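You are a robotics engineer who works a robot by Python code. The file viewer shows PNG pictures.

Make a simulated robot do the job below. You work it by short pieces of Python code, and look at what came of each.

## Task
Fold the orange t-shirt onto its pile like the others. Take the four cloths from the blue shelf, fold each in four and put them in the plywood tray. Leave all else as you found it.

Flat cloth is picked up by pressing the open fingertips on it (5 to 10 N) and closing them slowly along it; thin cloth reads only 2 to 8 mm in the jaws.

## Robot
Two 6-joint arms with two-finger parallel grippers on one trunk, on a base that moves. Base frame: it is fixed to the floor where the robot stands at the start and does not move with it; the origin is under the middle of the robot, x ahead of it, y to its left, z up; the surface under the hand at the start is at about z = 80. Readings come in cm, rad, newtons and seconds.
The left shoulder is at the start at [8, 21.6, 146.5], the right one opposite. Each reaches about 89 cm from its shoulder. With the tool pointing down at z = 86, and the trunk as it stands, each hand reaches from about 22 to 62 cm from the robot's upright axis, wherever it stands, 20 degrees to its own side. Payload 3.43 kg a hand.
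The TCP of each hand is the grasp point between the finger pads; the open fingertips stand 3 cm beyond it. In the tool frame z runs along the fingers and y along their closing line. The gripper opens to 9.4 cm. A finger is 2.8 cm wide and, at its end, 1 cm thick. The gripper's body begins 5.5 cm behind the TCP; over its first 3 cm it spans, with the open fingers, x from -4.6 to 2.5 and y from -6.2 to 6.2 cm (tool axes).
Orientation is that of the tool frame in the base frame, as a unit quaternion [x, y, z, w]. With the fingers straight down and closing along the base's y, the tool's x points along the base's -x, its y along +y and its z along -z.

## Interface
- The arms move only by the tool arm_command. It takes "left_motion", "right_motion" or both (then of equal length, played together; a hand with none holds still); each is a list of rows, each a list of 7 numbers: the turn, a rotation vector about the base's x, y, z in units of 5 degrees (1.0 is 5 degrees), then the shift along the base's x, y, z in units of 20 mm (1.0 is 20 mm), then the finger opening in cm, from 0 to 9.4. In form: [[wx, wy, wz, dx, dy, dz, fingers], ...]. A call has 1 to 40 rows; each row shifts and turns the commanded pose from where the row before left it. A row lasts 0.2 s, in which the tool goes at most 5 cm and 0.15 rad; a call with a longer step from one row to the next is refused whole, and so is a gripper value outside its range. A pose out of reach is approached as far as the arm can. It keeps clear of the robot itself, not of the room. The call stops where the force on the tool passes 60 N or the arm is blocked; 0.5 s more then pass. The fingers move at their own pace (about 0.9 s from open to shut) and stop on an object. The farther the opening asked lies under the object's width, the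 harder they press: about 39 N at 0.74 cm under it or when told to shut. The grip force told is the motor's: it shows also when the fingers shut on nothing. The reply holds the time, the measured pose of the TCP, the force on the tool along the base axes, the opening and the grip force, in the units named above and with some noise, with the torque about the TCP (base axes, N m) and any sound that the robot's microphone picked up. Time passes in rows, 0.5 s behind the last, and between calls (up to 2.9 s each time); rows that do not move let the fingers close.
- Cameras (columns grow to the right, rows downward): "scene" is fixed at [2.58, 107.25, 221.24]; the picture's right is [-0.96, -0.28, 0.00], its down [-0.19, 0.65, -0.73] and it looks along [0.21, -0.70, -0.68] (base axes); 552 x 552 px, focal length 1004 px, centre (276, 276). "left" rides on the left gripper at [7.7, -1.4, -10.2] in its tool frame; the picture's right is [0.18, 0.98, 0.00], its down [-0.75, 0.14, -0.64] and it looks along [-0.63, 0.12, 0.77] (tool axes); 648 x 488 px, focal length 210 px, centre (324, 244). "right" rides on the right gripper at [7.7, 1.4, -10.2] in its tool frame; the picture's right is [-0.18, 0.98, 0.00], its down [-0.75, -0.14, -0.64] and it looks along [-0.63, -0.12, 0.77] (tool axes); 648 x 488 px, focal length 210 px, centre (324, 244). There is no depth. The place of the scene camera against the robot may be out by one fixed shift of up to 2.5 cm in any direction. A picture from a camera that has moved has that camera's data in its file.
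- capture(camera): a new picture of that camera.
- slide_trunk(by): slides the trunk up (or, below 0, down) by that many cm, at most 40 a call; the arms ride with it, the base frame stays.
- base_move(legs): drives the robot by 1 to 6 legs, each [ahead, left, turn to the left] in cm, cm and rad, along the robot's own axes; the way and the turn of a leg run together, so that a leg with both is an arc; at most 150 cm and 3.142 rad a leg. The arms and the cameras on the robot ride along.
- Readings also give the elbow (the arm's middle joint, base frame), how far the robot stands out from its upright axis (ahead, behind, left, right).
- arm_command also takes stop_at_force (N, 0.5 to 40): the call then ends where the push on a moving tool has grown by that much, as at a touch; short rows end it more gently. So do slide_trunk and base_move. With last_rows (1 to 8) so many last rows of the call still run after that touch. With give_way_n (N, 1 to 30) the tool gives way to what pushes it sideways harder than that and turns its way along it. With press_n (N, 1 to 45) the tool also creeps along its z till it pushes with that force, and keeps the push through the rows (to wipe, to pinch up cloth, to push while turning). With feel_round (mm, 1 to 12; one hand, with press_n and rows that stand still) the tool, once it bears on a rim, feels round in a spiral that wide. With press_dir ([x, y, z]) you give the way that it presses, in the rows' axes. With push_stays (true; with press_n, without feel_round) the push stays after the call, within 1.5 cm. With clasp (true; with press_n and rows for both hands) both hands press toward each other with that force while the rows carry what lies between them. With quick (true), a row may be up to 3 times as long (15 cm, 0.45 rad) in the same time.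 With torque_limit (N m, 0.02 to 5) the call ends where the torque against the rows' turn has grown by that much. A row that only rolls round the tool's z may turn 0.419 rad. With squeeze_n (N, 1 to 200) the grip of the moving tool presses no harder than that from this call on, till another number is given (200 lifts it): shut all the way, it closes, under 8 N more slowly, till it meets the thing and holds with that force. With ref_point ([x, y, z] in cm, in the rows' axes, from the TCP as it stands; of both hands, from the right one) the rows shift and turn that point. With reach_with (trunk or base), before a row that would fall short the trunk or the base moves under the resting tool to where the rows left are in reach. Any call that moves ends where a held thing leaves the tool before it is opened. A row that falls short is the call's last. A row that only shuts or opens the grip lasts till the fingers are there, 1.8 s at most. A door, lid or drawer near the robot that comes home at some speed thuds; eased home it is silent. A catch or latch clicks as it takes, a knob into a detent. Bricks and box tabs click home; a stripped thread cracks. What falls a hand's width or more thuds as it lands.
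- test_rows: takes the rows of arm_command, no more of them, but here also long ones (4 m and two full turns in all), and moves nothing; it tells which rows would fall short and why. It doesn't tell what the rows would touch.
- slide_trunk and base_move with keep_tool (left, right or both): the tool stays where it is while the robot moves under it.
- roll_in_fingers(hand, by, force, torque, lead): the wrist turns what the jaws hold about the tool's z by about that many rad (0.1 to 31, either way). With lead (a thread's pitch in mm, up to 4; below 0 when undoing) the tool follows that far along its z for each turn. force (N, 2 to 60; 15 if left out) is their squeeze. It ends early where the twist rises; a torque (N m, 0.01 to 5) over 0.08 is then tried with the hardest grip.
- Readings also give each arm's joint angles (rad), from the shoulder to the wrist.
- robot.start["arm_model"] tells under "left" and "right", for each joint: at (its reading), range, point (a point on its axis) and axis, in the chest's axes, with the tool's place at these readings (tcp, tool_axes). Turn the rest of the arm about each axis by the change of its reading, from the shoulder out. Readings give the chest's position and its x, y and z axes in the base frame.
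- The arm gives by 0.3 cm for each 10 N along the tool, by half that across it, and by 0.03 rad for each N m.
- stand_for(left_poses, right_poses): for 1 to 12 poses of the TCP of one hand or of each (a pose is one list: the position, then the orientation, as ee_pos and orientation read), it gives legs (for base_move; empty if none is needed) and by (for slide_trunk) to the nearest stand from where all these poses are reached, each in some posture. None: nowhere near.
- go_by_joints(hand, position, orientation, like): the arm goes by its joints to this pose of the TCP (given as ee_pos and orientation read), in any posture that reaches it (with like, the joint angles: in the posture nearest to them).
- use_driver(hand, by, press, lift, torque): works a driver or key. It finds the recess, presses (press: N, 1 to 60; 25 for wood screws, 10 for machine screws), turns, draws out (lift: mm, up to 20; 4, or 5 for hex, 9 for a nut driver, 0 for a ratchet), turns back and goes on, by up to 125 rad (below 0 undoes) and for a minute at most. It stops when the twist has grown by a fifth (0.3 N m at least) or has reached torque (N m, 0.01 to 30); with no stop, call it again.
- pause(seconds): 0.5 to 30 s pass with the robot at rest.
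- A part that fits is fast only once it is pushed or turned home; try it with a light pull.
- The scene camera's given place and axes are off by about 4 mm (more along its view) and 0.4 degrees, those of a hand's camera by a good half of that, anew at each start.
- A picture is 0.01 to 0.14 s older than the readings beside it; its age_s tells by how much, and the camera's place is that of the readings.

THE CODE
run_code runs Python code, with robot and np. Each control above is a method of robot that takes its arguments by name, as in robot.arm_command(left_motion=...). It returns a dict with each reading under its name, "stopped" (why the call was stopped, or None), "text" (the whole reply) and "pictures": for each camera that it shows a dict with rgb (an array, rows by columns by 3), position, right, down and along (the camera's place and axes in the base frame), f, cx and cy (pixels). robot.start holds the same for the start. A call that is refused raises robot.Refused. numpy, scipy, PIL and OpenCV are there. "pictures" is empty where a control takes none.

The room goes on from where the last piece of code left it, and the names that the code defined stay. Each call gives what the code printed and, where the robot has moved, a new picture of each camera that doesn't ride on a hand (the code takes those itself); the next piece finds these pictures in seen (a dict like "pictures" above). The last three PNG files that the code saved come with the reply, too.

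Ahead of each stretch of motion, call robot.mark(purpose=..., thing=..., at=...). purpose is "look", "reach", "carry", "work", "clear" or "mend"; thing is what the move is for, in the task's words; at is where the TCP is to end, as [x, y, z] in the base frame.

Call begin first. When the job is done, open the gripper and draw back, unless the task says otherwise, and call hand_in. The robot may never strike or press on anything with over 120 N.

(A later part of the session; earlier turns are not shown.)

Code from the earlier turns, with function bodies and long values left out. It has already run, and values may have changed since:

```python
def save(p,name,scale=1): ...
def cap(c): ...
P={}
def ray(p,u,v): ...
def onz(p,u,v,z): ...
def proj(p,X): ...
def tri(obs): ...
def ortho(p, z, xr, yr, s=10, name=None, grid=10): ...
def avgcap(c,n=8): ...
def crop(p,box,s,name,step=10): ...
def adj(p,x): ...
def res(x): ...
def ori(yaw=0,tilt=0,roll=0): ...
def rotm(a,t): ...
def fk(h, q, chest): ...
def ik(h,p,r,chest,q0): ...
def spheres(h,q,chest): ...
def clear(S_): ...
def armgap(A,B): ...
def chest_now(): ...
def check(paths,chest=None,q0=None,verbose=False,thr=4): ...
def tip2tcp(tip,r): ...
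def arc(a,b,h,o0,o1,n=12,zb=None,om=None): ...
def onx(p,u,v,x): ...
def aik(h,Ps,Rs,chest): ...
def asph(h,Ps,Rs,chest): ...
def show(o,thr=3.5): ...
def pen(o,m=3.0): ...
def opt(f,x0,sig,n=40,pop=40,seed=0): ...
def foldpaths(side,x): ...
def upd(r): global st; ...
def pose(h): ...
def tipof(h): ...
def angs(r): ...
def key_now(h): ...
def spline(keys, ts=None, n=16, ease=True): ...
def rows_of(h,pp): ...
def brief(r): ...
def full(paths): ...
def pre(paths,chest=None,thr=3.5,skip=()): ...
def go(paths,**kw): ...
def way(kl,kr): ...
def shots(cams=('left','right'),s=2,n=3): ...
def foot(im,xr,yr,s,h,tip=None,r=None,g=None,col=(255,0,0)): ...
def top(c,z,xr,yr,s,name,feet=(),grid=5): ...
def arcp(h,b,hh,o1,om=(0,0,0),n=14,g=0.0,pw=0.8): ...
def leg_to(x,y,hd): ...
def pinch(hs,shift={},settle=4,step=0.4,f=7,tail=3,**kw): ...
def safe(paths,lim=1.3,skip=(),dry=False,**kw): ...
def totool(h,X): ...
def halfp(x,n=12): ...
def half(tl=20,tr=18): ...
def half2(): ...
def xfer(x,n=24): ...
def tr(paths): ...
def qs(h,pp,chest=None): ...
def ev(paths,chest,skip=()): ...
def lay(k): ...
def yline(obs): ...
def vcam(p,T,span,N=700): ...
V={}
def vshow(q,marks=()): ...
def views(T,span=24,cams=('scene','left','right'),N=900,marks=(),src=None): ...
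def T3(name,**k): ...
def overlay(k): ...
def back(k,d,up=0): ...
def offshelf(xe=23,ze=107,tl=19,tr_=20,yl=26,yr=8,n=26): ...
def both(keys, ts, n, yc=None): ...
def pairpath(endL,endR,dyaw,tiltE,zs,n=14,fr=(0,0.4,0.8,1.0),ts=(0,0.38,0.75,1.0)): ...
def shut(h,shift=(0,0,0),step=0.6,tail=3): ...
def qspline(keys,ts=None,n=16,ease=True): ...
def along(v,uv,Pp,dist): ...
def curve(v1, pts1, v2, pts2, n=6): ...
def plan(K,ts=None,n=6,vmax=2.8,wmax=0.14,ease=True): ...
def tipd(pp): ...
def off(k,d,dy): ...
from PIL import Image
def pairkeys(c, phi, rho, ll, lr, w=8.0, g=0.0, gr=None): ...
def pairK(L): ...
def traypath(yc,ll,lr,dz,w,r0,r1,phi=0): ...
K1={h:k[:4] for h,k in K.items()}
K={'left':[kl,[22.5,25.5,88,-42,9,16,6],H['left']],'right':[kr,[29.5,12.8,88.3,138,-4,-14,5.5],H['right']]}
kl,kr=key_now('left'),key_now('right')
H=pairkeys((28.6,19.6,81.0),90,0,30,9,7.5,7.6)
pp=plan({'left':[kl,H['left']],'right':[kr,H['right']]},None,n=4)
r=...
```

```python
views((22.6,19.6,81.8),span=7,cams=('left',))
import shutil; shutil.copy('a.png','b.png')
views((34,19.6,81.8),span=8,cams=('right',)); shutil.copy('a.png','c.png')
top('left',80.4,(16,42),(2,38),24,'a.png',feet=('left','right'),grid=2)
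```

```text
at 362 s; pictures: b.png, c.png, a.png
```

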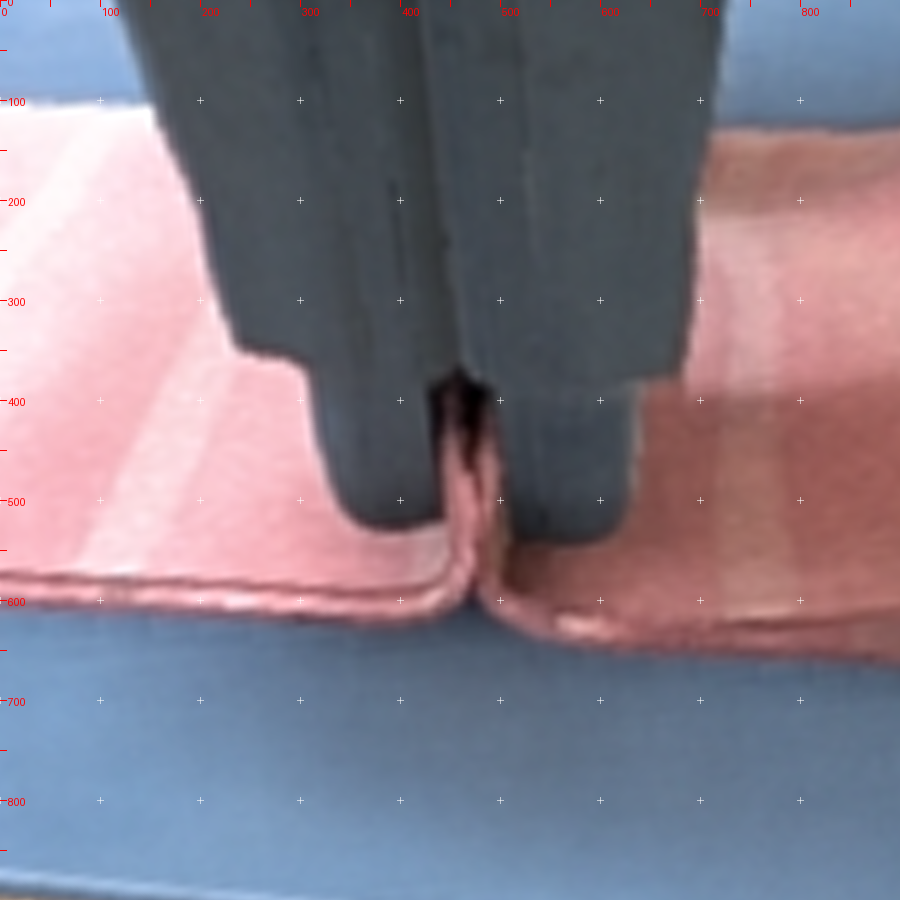

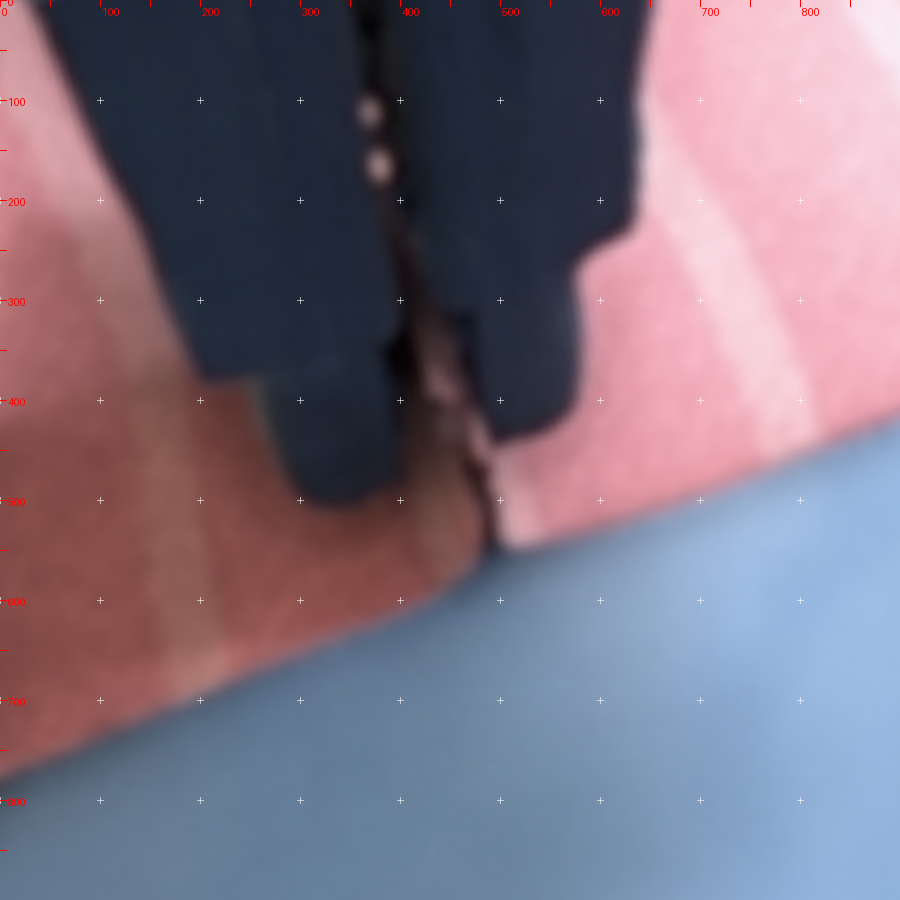

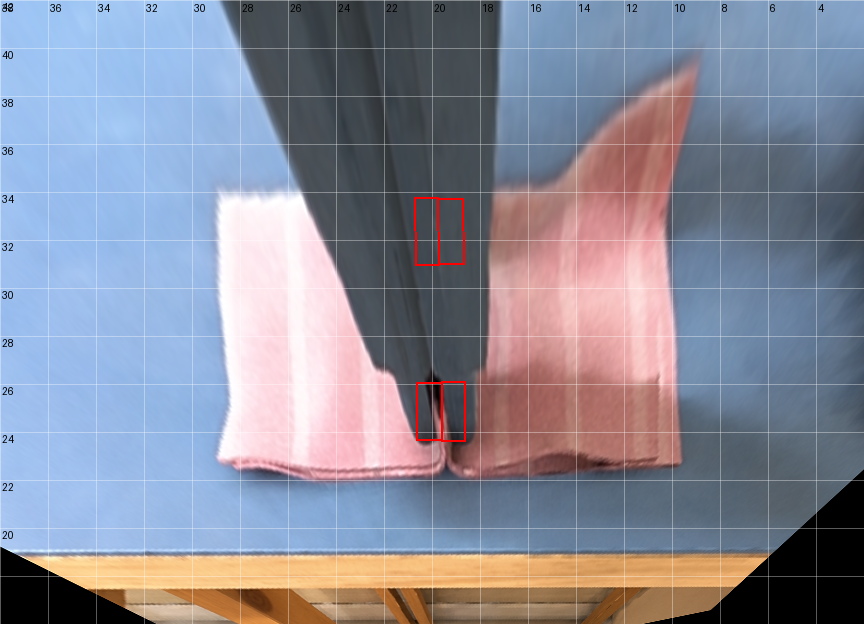

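```python
def traypath(yc,ll,lr,dz,w,r0,r1,phi=0):
    L=[((36,yc+12,max(98,95.5+dz)),phi,r0-10,ll,lr,w),((46,yc,max(96,93.5+dz)),phi,r0,ll,lr,w),((55.5,yc,92+dz),phi,r0,ll,lr,w),((55.5,yc,89+dz),phi,r0*0.85+r1*0.15,ll,lr,w),((52.5,yc,86+dz),phi,r0*0.4+r1*0.6,ll,lr,w),((50.3,yc,83.2+dz),phi,r1,ll,lr,w)]
    return {h:qspline(k,None,15,False) for h,k in pairK(L).items()}
for cz in (150,144,138,132):
  for cy in (6,2,-2):
    print(cz,cy,end=' '); show(ev(traypath(-20.8,30,9,0,7.5,62,28),(-12,cy,cz,0),('table',)),2.6)
```

```text
150 6 {'l:joint': (0.5, 10, 'j5'), 'l:reach': (-5.6, 15, ''), 'l:dq': (-65.6, 10, ''), 'l:shelf': (1.3, 15, 'fore'), 'l:pile': (2.4, 15, 'body'), 'r:shelf': (2.4, 15, 'fore'), 'r:side': (2.0, 13, 'cam'), 'arms': (2.1, 13, 'body/body')}
150 2 {'l:joint': (-4.9, 9, 'j5'), 'l:reach': (-3.9, 15, ''), 'l:dq': (-114.0, 8, ''), 'l:shelf': (1.3, 15, 'fore'), 'l:pile': (2.4, 15, 'body'), 'r:shelf': (2.4, 15, 'fore'), 'r:side': (2.0, 13, 'cam'), 'arms': (2.1, 13, 'body/body')}
150 -2 {'l:joint': (-2.7, 6, 'j5'), 'l:reach': (-2.4, 15, ''), 'l:dq': (-101.1, 10, ''), 'l:shelf': (1.3, 15, 'fore'), 'l:pile': (2.4, 15, 'body'), 'r:shelf': (2.4, 15, 'fore'), 'r:side': (2.0, 13, 'cam'), 'r:frame': (0.7, 0, 'upper'), 'arms': (2.1, 13, 'body/body')}
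144 6 {'l:reach': (-1.7, 15, ''), 'l:dq': (-35.3, 10, ''), 'l:shelf': (1.9, 15, 'fore'), 'l:pile': (2.4, 15, 'body'), 'r:side': (2.0, 13, 'cam'), 'arms': (2.1, 13, 'body/body')}
144 2 {'l:reach': (0.0, 15, ''), 'l:shelf': (2.3, 15, 'fore'), 'l:pile': (2.4, 15, 'body'), 'r:side': (2.0, 13, 'cam'), 'arms': (2.1, 13, 'body/body')}
144 -2 {'l:reach': (1.6, 15, ''), 'l:pile': (2.4, 15, 'body'), 'r:side': (2.0, 13, 'cam'), 'r:frame': (0.9, 0, 'upper'), 'arms': (2.1, 13, 'body/body')}
138 6 {'l:reach': (1.8, 15, ''), 'l:pile': (2.4, 15, 'body'), 'r:side': (2.0, 13, 'cam'), 'arms': (2.1, 13, 'body/body')}
138 2 {'l:pile': (2.4, 15, 'body'), 'r:side': (2.0, 13, 'cam'), 'arms': (2.1, 13, 'body/body')}
138 -2 {'l:pile': (2.4, 15, 'body'), 'r:side': (2.0, 13, 'cam'), 'r:frame': (1.7, 0, 'upper'), 'arms': (2.1, 13, 'body/body')}
132 6 {'l:pile': (2.4, 15, 'body'), 'r:joint': (2.2, 0, 'j4'), 'r:side': (2.0, 13, 'cam'), 'arms': (2.1, 13, 'body/body')}
132 2 {'l:pile': (2.4, 15, 'body'), 'r:side': (2.0, 13, 'cam'), 'arms': (2.1, 13, 'body/body')}
132 -2 {'l:pile': (2.4, 15, 'body'), 'r:side': (2.0, 13, 'cam'), 'arms': (2.1, 13, 'body/body')}
at 362 s; pictures: none, as the robot has not moved
```

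```python
for cz in (134,130,126):
  for cy in (12,9):
    print(cz,cy,end=' '); show(ev(traypath(-20.8,30,9,0,7.5,62,28),(-12,cy,cz,0),('table',)),3.0)
kl,kr=key_now('left'),key_now('right')
L=[((28.6,19.65,86),90,0,30,9,7.5),((28.3,18.5,91),80,5,30,9,7.5),((30,10,94.5),45,22,30,9,7.5),((34,1,97),10,42,30,9,7.5)]
K=pairK(L); K['left']=[kl]+K['left']; K['right']=[kr]+K['right']
pp=plan(K,[0,1,2,3.4,4.8],n=18,vmax=2.4,wmax=0.13); print(tipd(pp))
safe(pp,dry=True,skip=('table',))
for cz in (140,135,130): show(ev({h:p[-1:] for h,p in pp.items()},(-12,12,cz,0),('table',)))
```

```text
134 12 {'l:reach': (0.6, 15, ''), 'l:pile': (2.4, 15, 'body'), 'r:joint': (2.6, 0, 'j4'), 'r:side': (2.0, 13, 'cam'), 'arms': (2.1, 13, 'body/body'), 'l:in:joint': (1.9, 2, 'j1')}
134 9 {'l:reach': (2.3, 15, ''), 'l:pile': (2.4, 15, 'body'), 'r:joint': (2.7, 0, 'j4'), 'r:side': (2.0, 13, 'cam'), 'arms': (2.1, 13, 'body/body'), 'l:in:joint': (2.7, 2, 'j1')}
130 12 {'l:reach': (2.5, 15, ''), 'l:pile': (2.4, 15, 'body'), 'r:joint': (0.8, 0, 'j4'), 'r:side': (2.0, 13, 'cam'), 'arms': (2.1, 13, 'body/body'), 'l:in:joint': (1.9, 2, 'j1')}
130 9 {'l:pile': (2.4, 15, 'body'), 'r:joint': (1.0, 0, 'j4'), 'r:side': (2.0, 13, 'cam'), 'arms': (2.1, 13, 'body/body'), 'l:in:joint': (2.7, 2, 'j1')}
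126 12 {'l:pile': (2.4, 15, 'body'), 'r:joint': (-0.7, 0, 'j4'), 'r:side': (2.0, 13, 'cam'), 'r:pile': (2.3, 15, 'fore'), 'arms': (2.1, 13, 'body/body'), 'l:in:joint': (1.9, 2, 'j1')}
126 9 {'l:pile': (2.4, 15, 'body'), 'r:joint': (-0.5, 0, 'j4'), 'r:side': (2.0, 13, 'cam'), 'r:pile': (2.3, 15, 'fore'), 'arms': (2.1, 13, 'body/body'), 'l:in:joint': (2.7, 2, 'j1')}
[7.5, 7.5, 7.5, 7.5, 7.5, 7.5, 7.5, 7.5, 7.5, 7.5, 7.5, 7.5, 7.5, 7.5, 7.5, 7.4, 7.4, 7.5, 7.5, 7.5, 7.5, 7.5, 7.5, 7.5, 7.5, 7.5, 7.5, 7.5]
{'r:shelf': (2.2, 14, 'cam'), 'arms': (1.8, 0, 'body/body')}
   left rows 27 max step 1.45 0.128
   right rows 27 max step 2.17 0.128
ok (dry)
{'arms': (2.1, 0, 'body/body')}
{'r:joint': (3.3, 0, 'j4'), 'arms': (2.1, 0, 'body/body')}
{'r:joint': (1.3, 0, 'j4'), 'arms': (2.1, 0, 'body/body')}
at 362 s; pictures: scene
```

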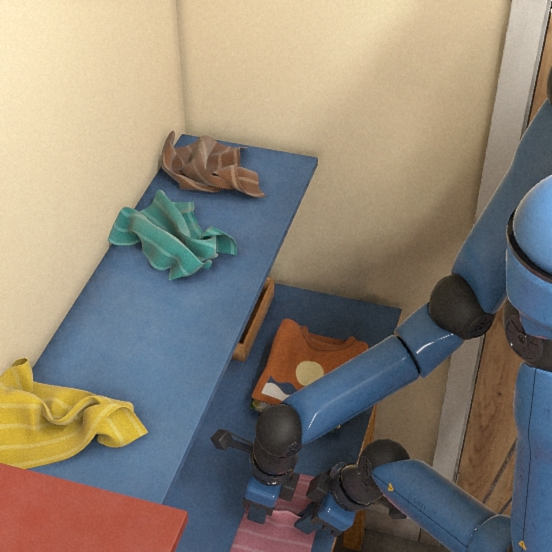

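```python
L=[((28.5,19.65,86),90,0,30,9,7.5),((27.8,18.3,90.7),78,5,30,9,7.5),((28.3,13.5,93),42,20,30,9,7.5),((33,8,96),3,42,30,9,7.5)]
K=pairK(L); K['left']=[kl]+K['left']; K['right']=[kr]+K['right']
pp=plan(K,[0,1,2,3.5,5.2],n=18,vmax=2.4,wmax=0.135)
robot.mark(purpose='work',thing='pink cloth',at=[float(v) for v in pp['left'][-1][0]])
r=safe(pp,skip=('table',))
if r:
    shots(['scene','left','right'])
    views((34,8,92),span=26)
```

```text
{'r:shelf': (3.2, 12, 'cam'), 'arms': (1.8, 0, 'body/body')}
   left rows 26 max step 1.28 0.132
   right rows 26 max step 1.42 0.132
t 367.8 stopped: None chest [-12.03  12.03 150.11  -0.  ]
  left tip [32.72 11.77 95.6 ] ang [-107.8   21.7   46. ] F [-1.1, -2.0, 0.8] gap 0.39 grip 38.4
  right tip [33.19  4.19 95.49] ang [ 87.4  -6.3 -42.1] F [0.7, 0.7, -1.6] gap 0.33 grip 39.2
  >> left joints allow a turn about the tool's z of: [1.571, -2.443]
  >> right joints allow a turn about the tool's z of: [3.84, -2.094]
at 369 s; pictures: scene, a.png, b.png, c.png
```

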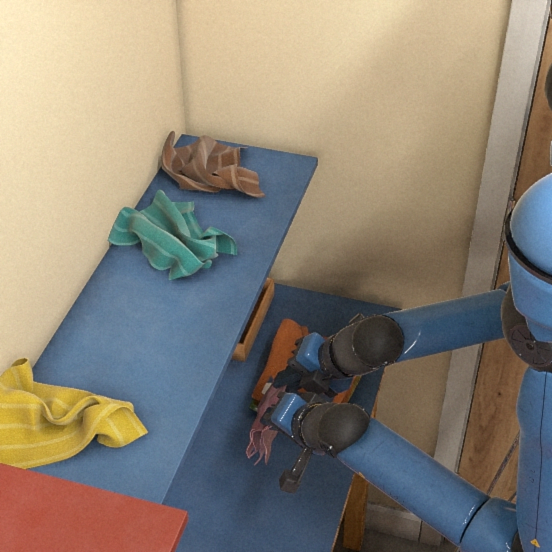

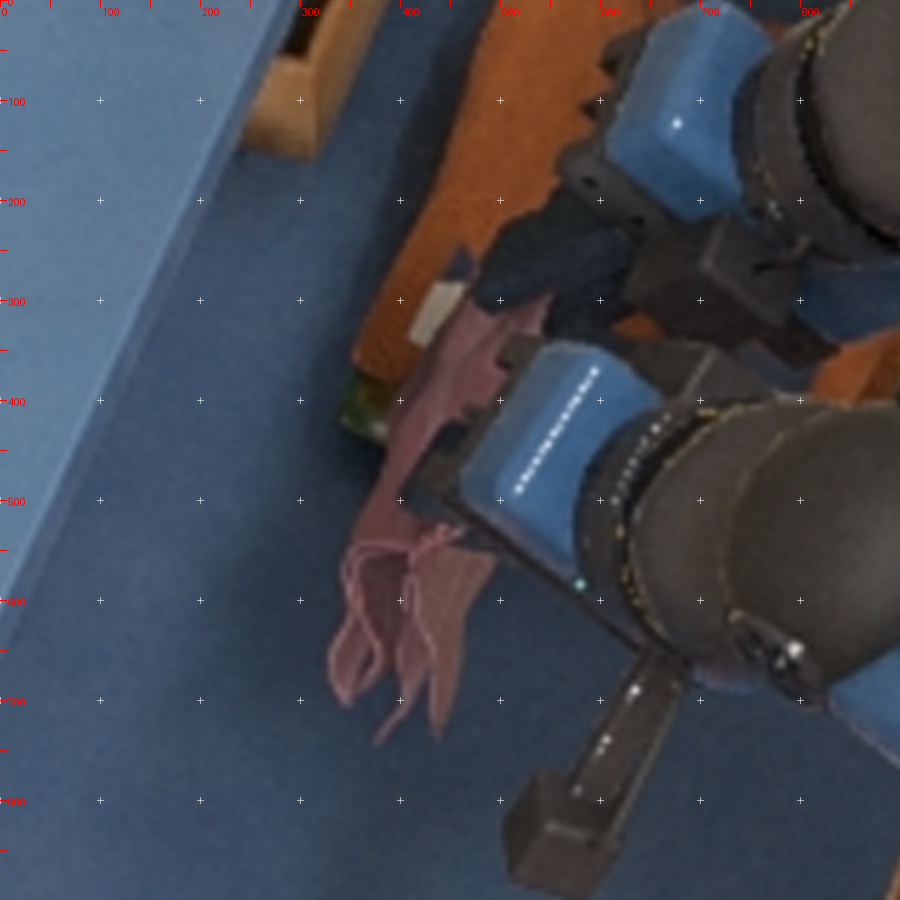

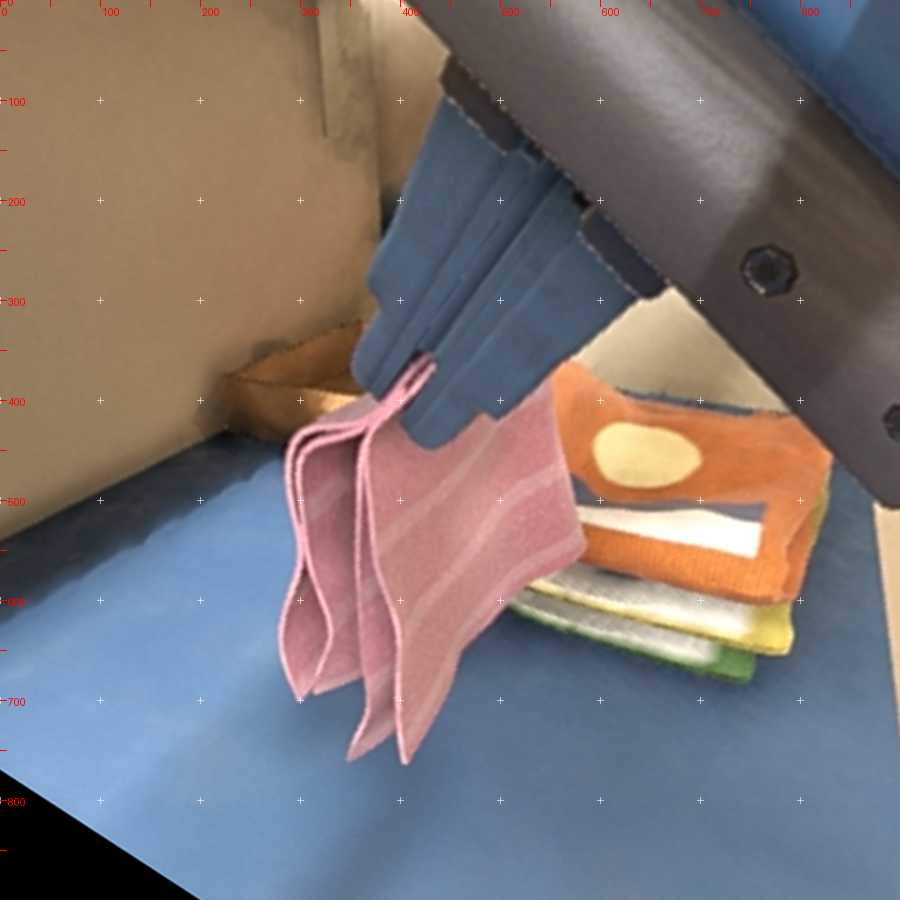

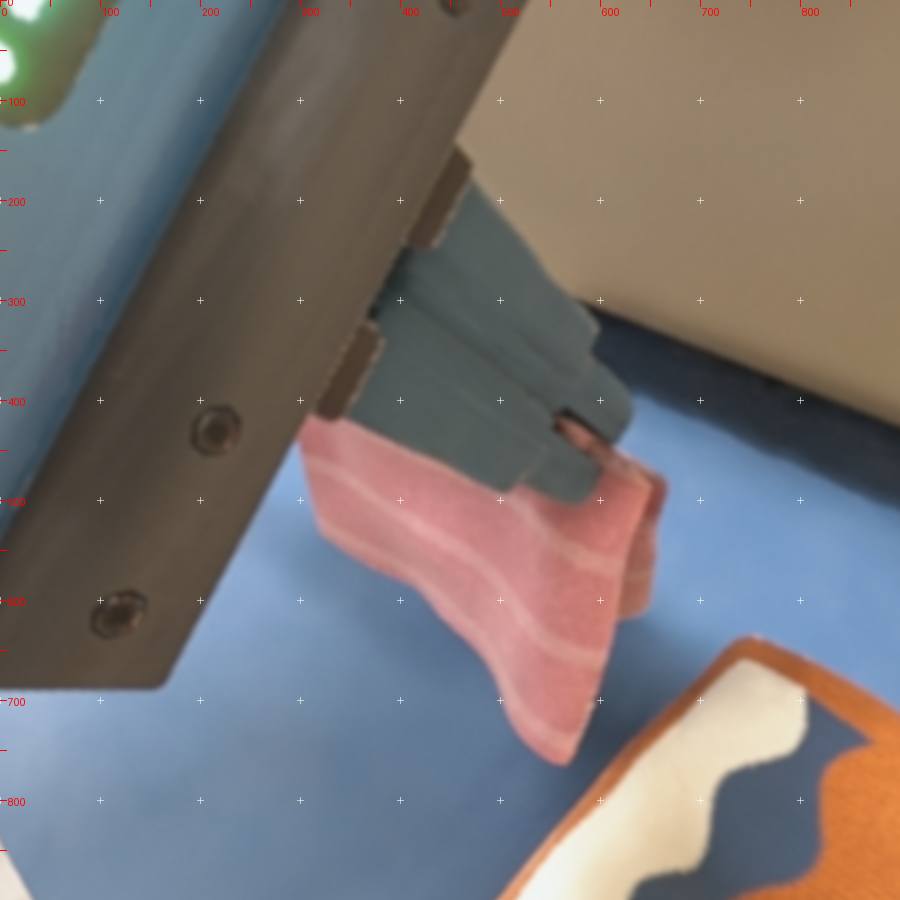

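```python
T3('near outer left corner',s=(438,735),l=(404,763))
T3('near inner left corner',s=(377,742),l=(348,760))
T3('far outer left corner',s=(345,705),l=(301,698))
T3('near right corner',l=(584,548),r=(565,763))
T3('near outer left corner (r)',l=(404,763),r=(325,535))
T3('far half bend',s=(348,545),l=(290,445))
print(tipof('left'),tipof('right'))
```

```text
near outer left corner [32.73 13.32 85.57] [[0.1, -0.2], [-0.1, 0.2]]
near inner left corner [34.58 13.3  84.61] [[1.1, -3.3], [-1.8, 3.7]]
far outer left corner [35.22 14.2  87.33] [[1.7, -3.7], [-2.8, 4.2]]
near right corner [31.5   1.44 85.7 ] [[-1.9, -1.3], [-1.9, 2.6]]
near outer left corner (r) [32.74 13.24 85.46] [[1.1, 0.9], [0.6, -0.7]]
far half bend [35.15 13.73 94.17] [[2.7, -2.3], [-4.1, 2.3]]
[32.71869258 11.76661302 95.60329403] [33.19        4.19486486 95.48918919]
at 369 s; pictures: none, as the robot has not moved
```

```python
kl,kr=key_now('left'),key_now('right')
yc=-21.0
L1_=[((41,2,96.6),0,58,30,9,7.5),((50,-10,96.4),0,68,30,9,7.5),((55.5,yc+1,95.6),0,68,30,9,7.5),((57.5,yc,94),0,66,30,9,7.5)]
K=pairK(L1_); K['left']=[kl]+K['left']; K['right']=[kr]+K['right']
pp=plan(K,[0,1.1,2.6,3.9,4.5],n=16,vmax=3.2,wmax=0.135)
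L2_=[((57.5,yc,94),0,66,30,9,7.5),((59.2,yc,90.9),0,64,30,9,7.5),((56.5,yc,90.1),0,60,30,9,7.5),((53.5,yc,88.2),0,52,30,9,7.5),((51.2,yc,85.5),0,41,30,9,7.5),((50,yc,83.2),0,29,30,9,7.5)]
p2={h:qspline(k,None,15,False) for h,k in pairK(L2_).items()}
for cz in (133,131,129):
    print(cz); show(ev(pp,(-12,12,cz,0),('table',))); show(ev(p2,(-12,12,cz,0),('table',)))
```

```text
133
{'l:reach': (2.7, 19, ''), 'r:side': (1.8, 19, 'cam'), 'arms': (2.0, 7, 'body/body')}
{'l:reach': (0.2, 3, ''), 'l:tray': (3.2, 15, 'body'), 'l:pile': (2.0, 15, 'body'), 'r:side': (1.8, 13, 'cam'), 'r:pile': (3.2, 15, 'body'), 'arms': (2.1, 13, 'body/body')}
131
{'r:side': (1.8, 19, 'cam'), 'arms': (2.0, 7, 'body/body')}
{'l:reach': (1.2, 3, ''), 'l:tray': (3.2, 15, 'body'), 'l:pile': (2.0, 15, 'body'), 'r:side': (1.8, 13, 'cam'), 'r:pile': (3.2, 15, 'body'), 'arms': (2.1, 13, 'body/body')}
129
{'l:joint': (2.7, 0, 'j4'), 'r:joint': (3.1, 0, 'j4'), 'r:side': (1.8, 19, 'cam'), 'arms': (2.0, 7, 'body/body')}
{'l:reach': (2.1, 3, ''), 'l:tray': (3.2, 15, 'body'), 'l:pile': (2.0, 15, 'body'), 'r:side': (1.8, 13, 'cam'), 'r:pile': (3.2, 15, 'body'), 'arms': (2.1, 13, 'body/body')}
at 369 s; pictures: none, as the robot has not moved
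```

```python
for ch in [(-12,5,133,0)]:
    show(ev(pp,ch,('table',))); show(ev(p2,ch,('table',)))
robot.mark(purpose='carry',thing='pink cloth',at=[float(v) for v in pp['left'][-1][0]])
r=upd(robot.slide_trunk(by=-17,keep_tool='both')); brief(r)
r=upd(robot.base_move(legs=[leg_to(-12,5,0)],keep_tool='both')); brief(r)
kl,kr=key_now('left'),key_now('right')
K=pairK(L1_); K['left']=[kl]+K['left']; K['right']=[kr]+K['right']
pp=plan(K,[0,1.1,2.6,3.9,4.5],n=16,vmax=3.2,wmax=0.135)
r=safe(pp,skip=('table',))
shots(['scene','left','right'])
views((55,-21,87),span=30)
```

```text
{'l:joint': (3.3, 0, 'j4'), 'r:side': (1.8, 19, 'cam'), 'arms': (2.0, 7, 'body/body'), 'r:in:joint': (3.5, 0, 'j1')}
{'l:tray': (3.2, 15, 'body'), 'l:pile': (2.0, 15, 'body'), 'r:side': (1.8, 13, 'cam'), 'r:pile': (3.2, 15, 'body'), 'arms': (2.1, 13, 'body/body')}
t 371.6 stopped: None chest [-12.02  12.04 133.15  -0.  ]
  left tip [32.73 11.73 95.68] ang [-107.8   21.6   45.9] F [-0.6, -0.9, 0.9] gap 0.39 grip 37.6
  right tip [33.17  4.19 95.54] ang [ 87.1  -6.4 -42. ] F [1.4, -0.3, -1.0] gap 0.33 grip 38.5
t 373.9 stopped: None chest [-12.04   5.17 133.15  -0.  ]
  left tip [32.69 11.86 95.64] ang [-107.8   21.7   46. ] F [-1.2, -3.2, 1.3] gap 0.39 grip 37.9
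  right tip [33.14  4.27 95.46] ang [ 87.1  -6.4 -42. ] F [1.0, 0.5, -2.7] gap 0.33 grip 39.0
{'l:joint': (3.4, 0, 'j4'), 'r:side': (1.8, 19, 'cam'), 'arms': (2.0, 7, 'body/body'), 'r:in:joint': (3.5, 0, 'j1')}
   left rows 19 max step 3.17 0.058
   right rows 19 max step 3.18 0.059
t 378.7 stopped: None chest [-12.01   5.03 133.15  -0.  ]
  left tip [ 57.54 -17.36  94.01] ang [-117.9   11.6   68.7] F [-3.3, -0.1, 1.6] gap 0.39 grip 38.1
  right tip [ 57.54 -24.78  94.01] ang [ 81.9  -3.8 -66.5] F [1.3, 0.2, -3.0] gap 0.33 grip 38.6
  >> left joints allow a turn about the tool's z of: [1.745, -2.443]
  >> right joints allow a turn about the tool's z of: [4.538, -1.396]
at 380 s; pictures: scene, a.png, b.png, c.png
```

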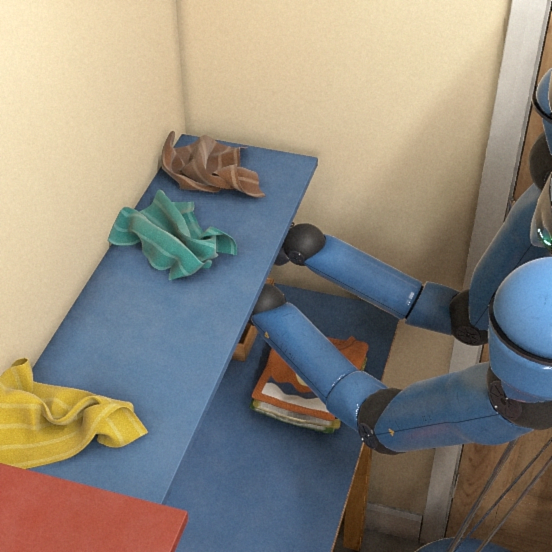

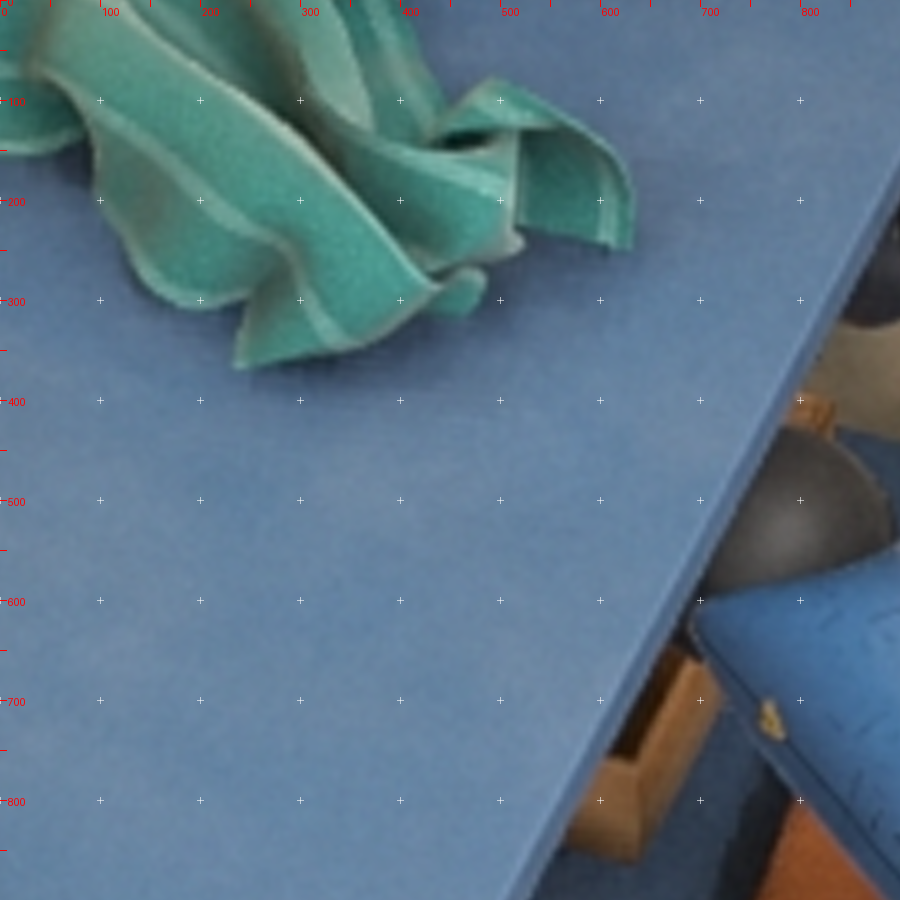

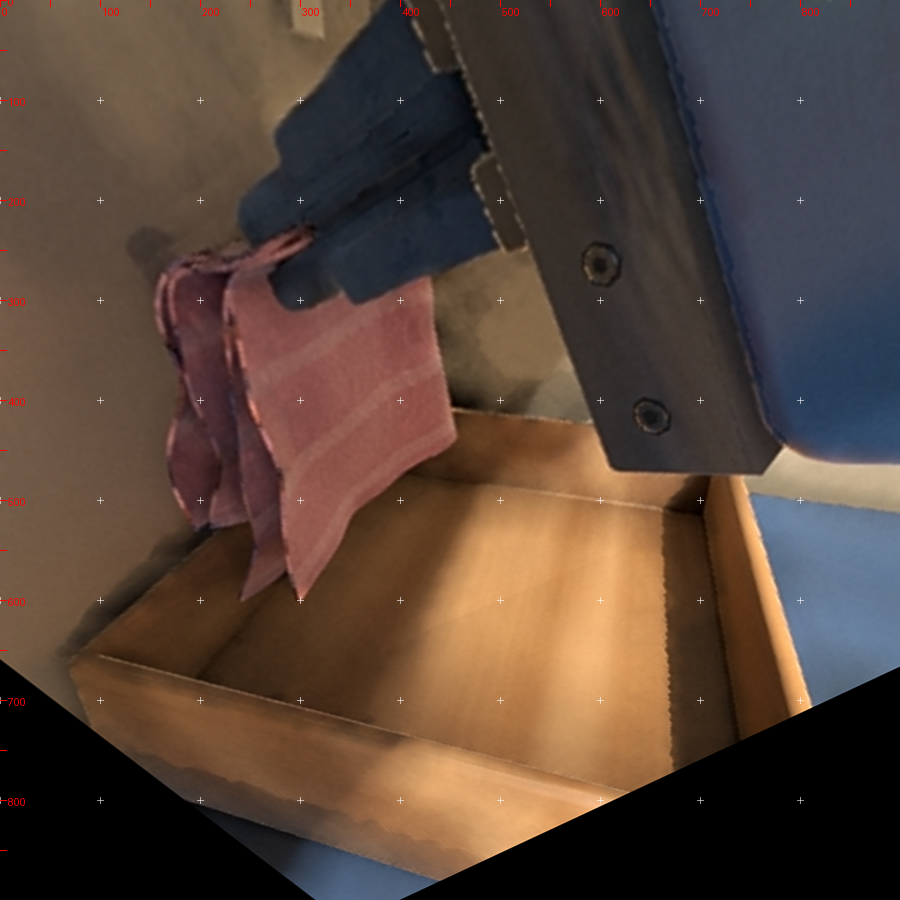

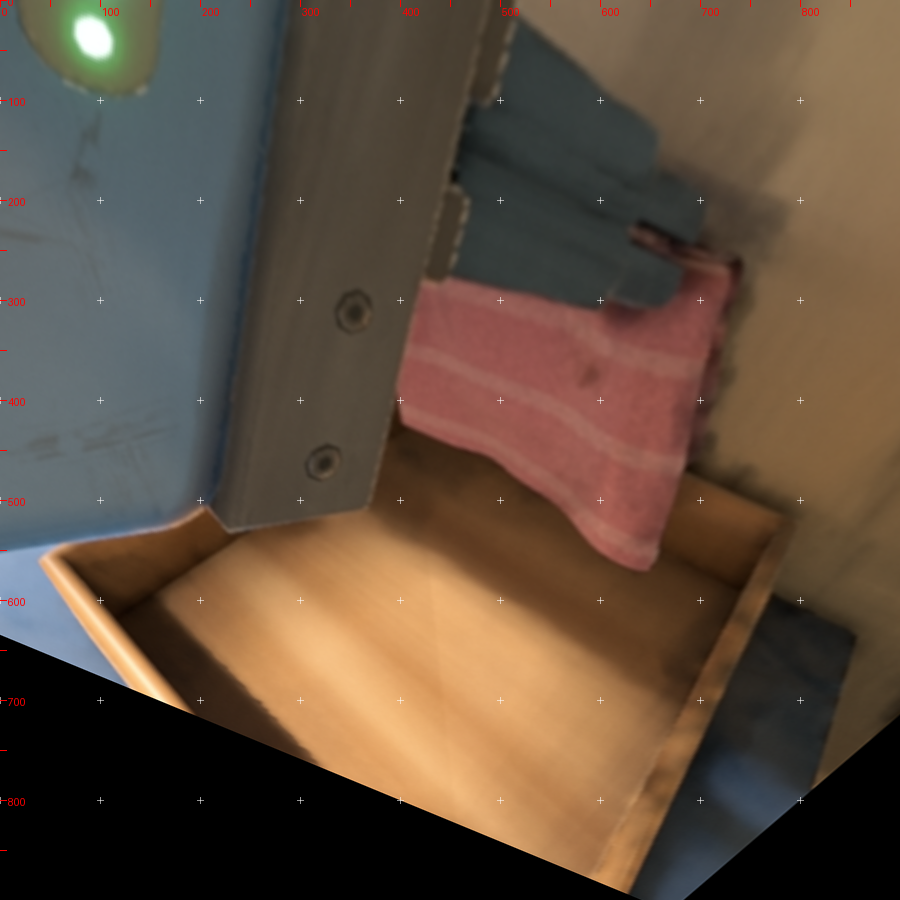

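```python
T3('near outer left',l=(301,598),r=(402,420))
T3('near right',l=(456,438),r=(650,569))
print('rim inner back-left (l)',onz(V['l'],98,655,84.2).round(1),' outer',onz(V['l'],70,662,84.2).round(1))
print('rim inner front-left (r)',onz(V['r'],55,553,84.2).round(1),' back-right inner (r)',onz(V['r'],778,522,84.2).round(1))
for z in (80.4,80.8,81.2): print(z,'floor front-right (l)',onz(V['l'],703,514,z).round(1),'front-left (r)',onz(V['r'],118,612,z).round(1),'back-right (r)',onz(V['r'],745,588,z).round(1),'back edge (l)',onz(V['l'],203,678,z).round(1))
top('left',84.2,(42,66),(-35,-8),30,'b.png',grid=2); top('right',84.2,(42,66),(-35,-8),30,'c.png',grid=2)
```

```text
near outer left [ 57.96 -15.76  84.28] [[0.6, 0.7], [0.4, -0.5]]
near right [ 56.8  -27.75  84.27] [[-2.6, -2.9], [-3.2, 4.6]]
rim inner back-left (l) [ 62.  -12.4  84.2]  outer [ 62.5 -12.   84.2]
rim inner front-left (r) [ 44.9 -12.1  84.2]  back-right inner (r) [ 62.1 -30.3  84.2]
80.4 floor front-right (l) [ 45.1 -30.5  80.4] front-left (r) [ 45.5 -12.3  80.4] back-right (r) [ 62.2 -30.4  80.4] back edge (l) [ 61.8 -15.3  80.4]
80.8 floor front-right (l) [ 45.3 -29.8  80.8] front-left (r) [ 45.5 -12.7  80.8] back-right (r) [ 61.8 -30.4  80.8] back edge (l) [ 61.5 -15.   80.8]
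81.2 floor front-right (l) [ 45.4 -29.1  81.2] front-left (r) [ 45.5 -13.1  81.2] back-right (r) [ 61.4 -30.4  81.2] back edge (l) [ 61.2 -14.7  81.2]
at 380 s; pictures: b.png, c.png
```

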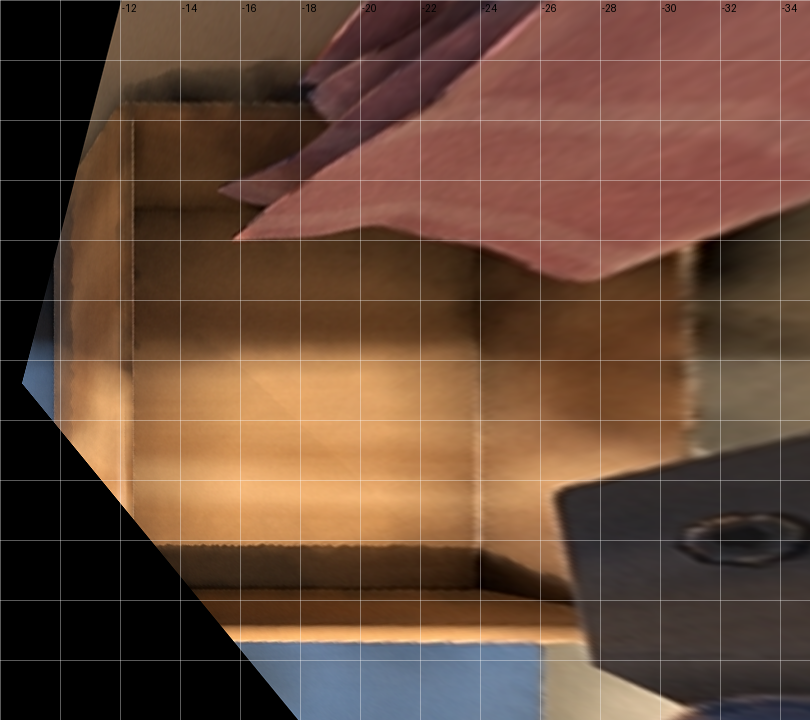

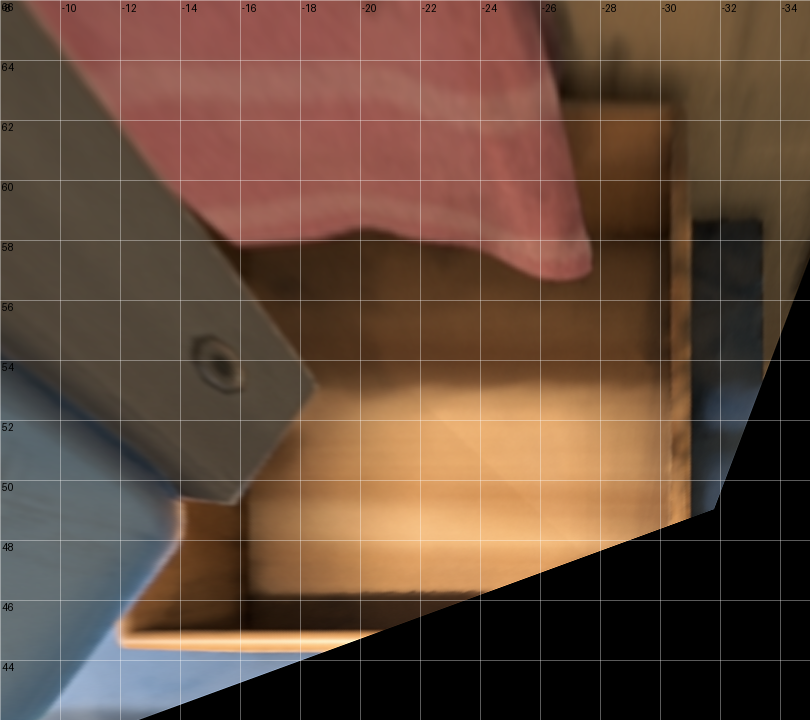

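```python
kl,kr=key_now('left'),key_now('right'); yc=-20.7
L2_=[((58.9,yc,90.6),0,64,30,9,7.5),((56.3,yc,89.7),0,60,30,9,7.5),((53.3,yc,87.9),0,52,30,9,7.5),((51,yc,85.4),0,41,30,9,7.5),((49.7,yc,83.3),0,30,30,9,7.5)]
K=pairK(L2_); K['left']=[kl]+K['left']; K['right']=[kr]+K['right']
pp=plan(K,[0,1.1,2,3,4,5],n=17,vmax=2.0,wmax=0.135)
robot.mark(purpose='carry',thing='pink cloth',at=[float(v) for v in pp['left'][-1][0]])
r=safe(pp,skip=('table',))
shots(['scene','left','right'])
views((53.5,-21,82),span=24)
```

```text
{'l:tray': (3.3, 17, 'body'), 'l:pile': (1.7, 17, 'body'), 'r:side': (1.8, 0, 'cam'), 'r:pile': (2.8, 17, 'body'), 'arms': (2.0, 0, 'body/body')}
   left rows 17 max step 1.36 0.07
   right rows 17 max step 1.35 0.07
t 383.3 stopped: None chest [-12.     5.04 133.15  -0.  ]
  left tip [ 49.73 -16.93  83.32] ang [-106.2   25.7   33.8] F [0.0, -1.0, 3.7] gap 0.36 grip 38.0
  right tip [ 49.64 -24.43  83.3 ] ang [ 85.4  -7.5 -30.2] F [0.4, 0.2, -1.9] gap 0.33 grip 38.9
  >> left joints allow a turn about the tool's z of: [1.745, -2.443]
  >> right joints allow a turn about the tool's z of: [4.538, -1.396]
at 383 s; pictures: scene, a.png, b.png, c.png
```

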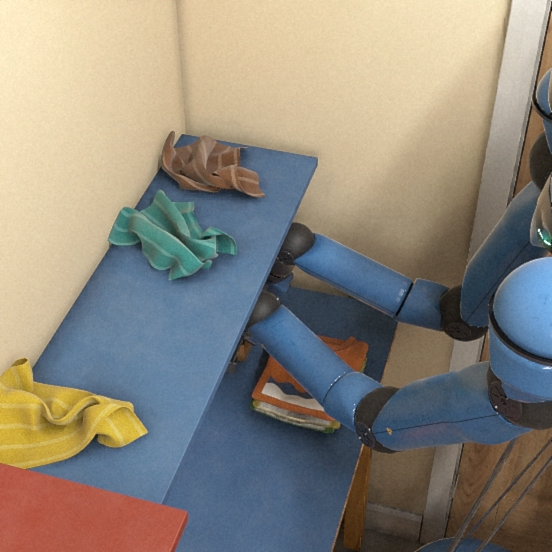

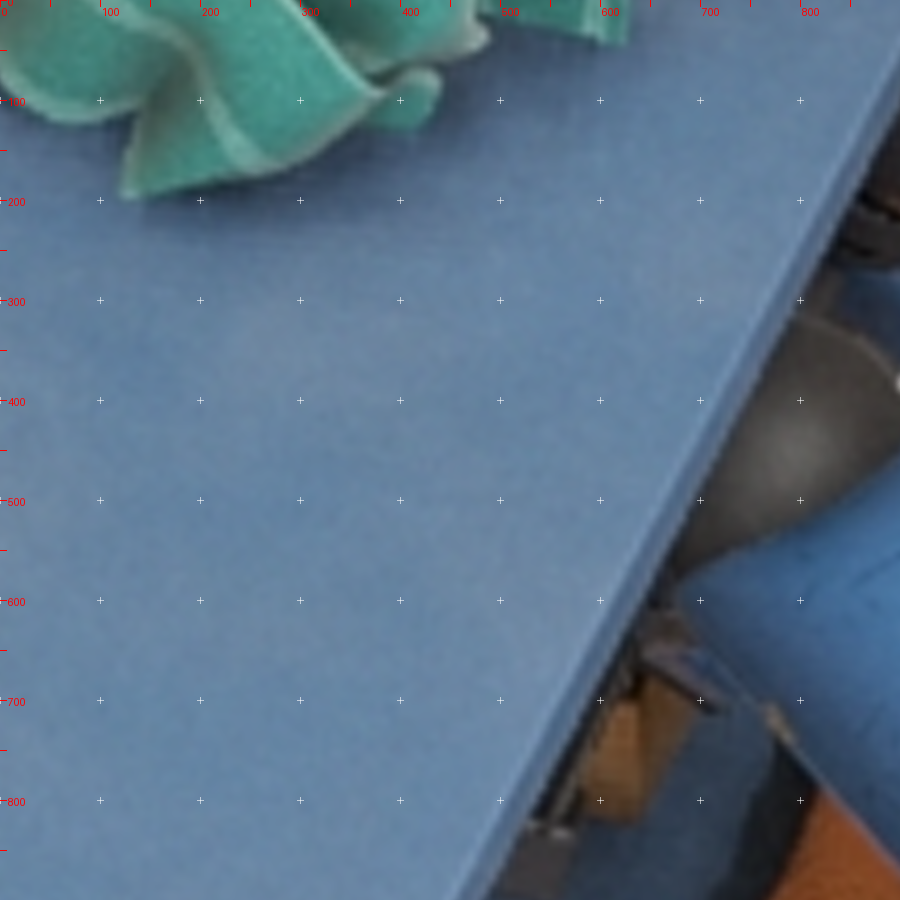

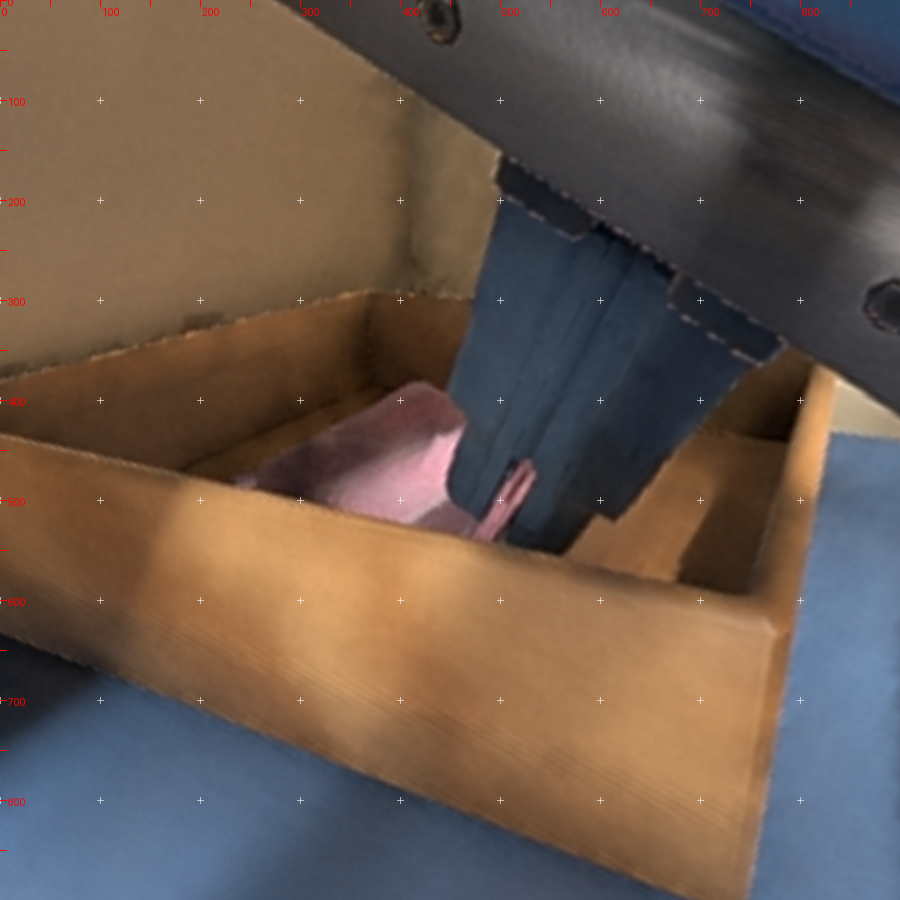

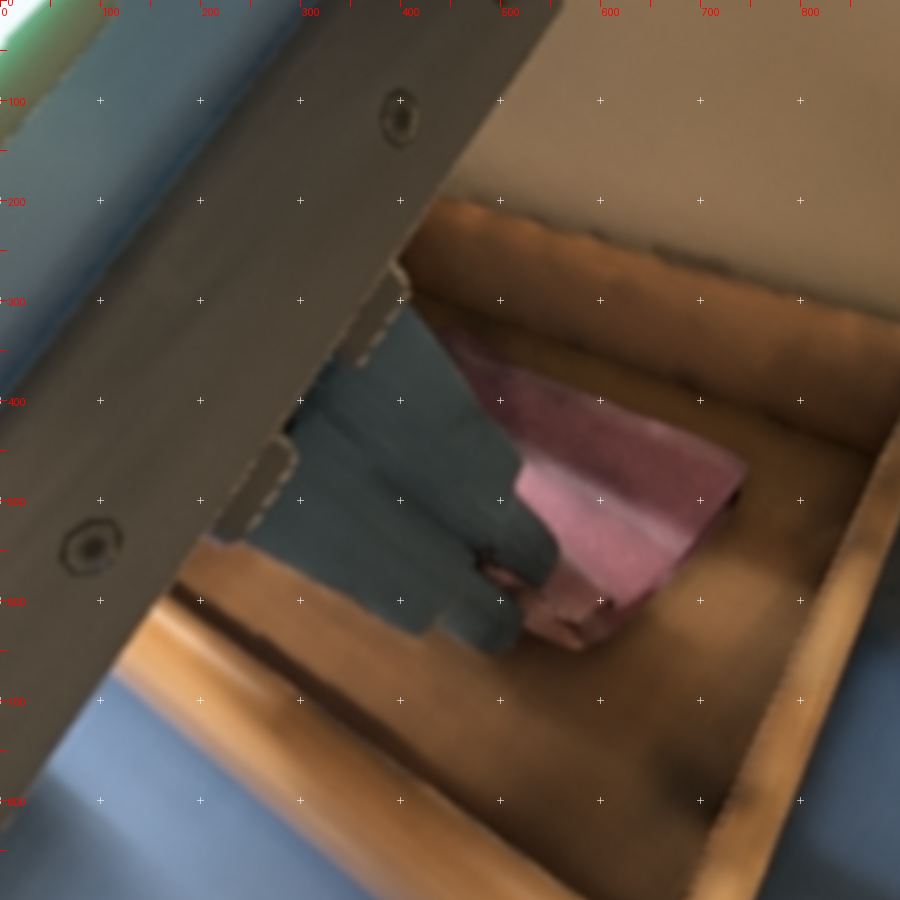

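```python
T3('hump',l=(420,383),r=(745,467))
curve(V['r'],[(455,345),(560,385),(670,428),(745,467)],V['l'],[(235,483),(300,450),(350,420),(420,383),(445,390),(465,420)],n=6)
top('right',81.5,(42,66),(-35,-8),30,'a.png',grid=2,feet=('left','right'))
Image.fromarray(P['right']['rgb']).crop((200,100,500,330)).resize((1200,920),Image.LANCZOS).save('c.png')
```

```text
hump [ 57.98 -27.5   81.67] [[0.8, 1.1], [0.6, -1.7]]
   [455. 345.] [235. 483.] [ 58.17 -17.72  81.51] 9.9
   [514. 367.] [235. 483.] [ 59.54 -19.23  80.6 ] 2.7
   [573. 390.] [263. 469.] [ 60.18 -21.2   80.19] 0.2
   [631. 413.] [311. 443.] [ 59.95 -23.44  80.37] 0.0
   [689. 438.] [377. 406.] [ 58.73 -25.7   81.25] 0.0
   [745. 467.] [423. 384.] [ 57.89 -27.52  81.69] 0.0
at 383 s; pictures: a.png, c.png
```

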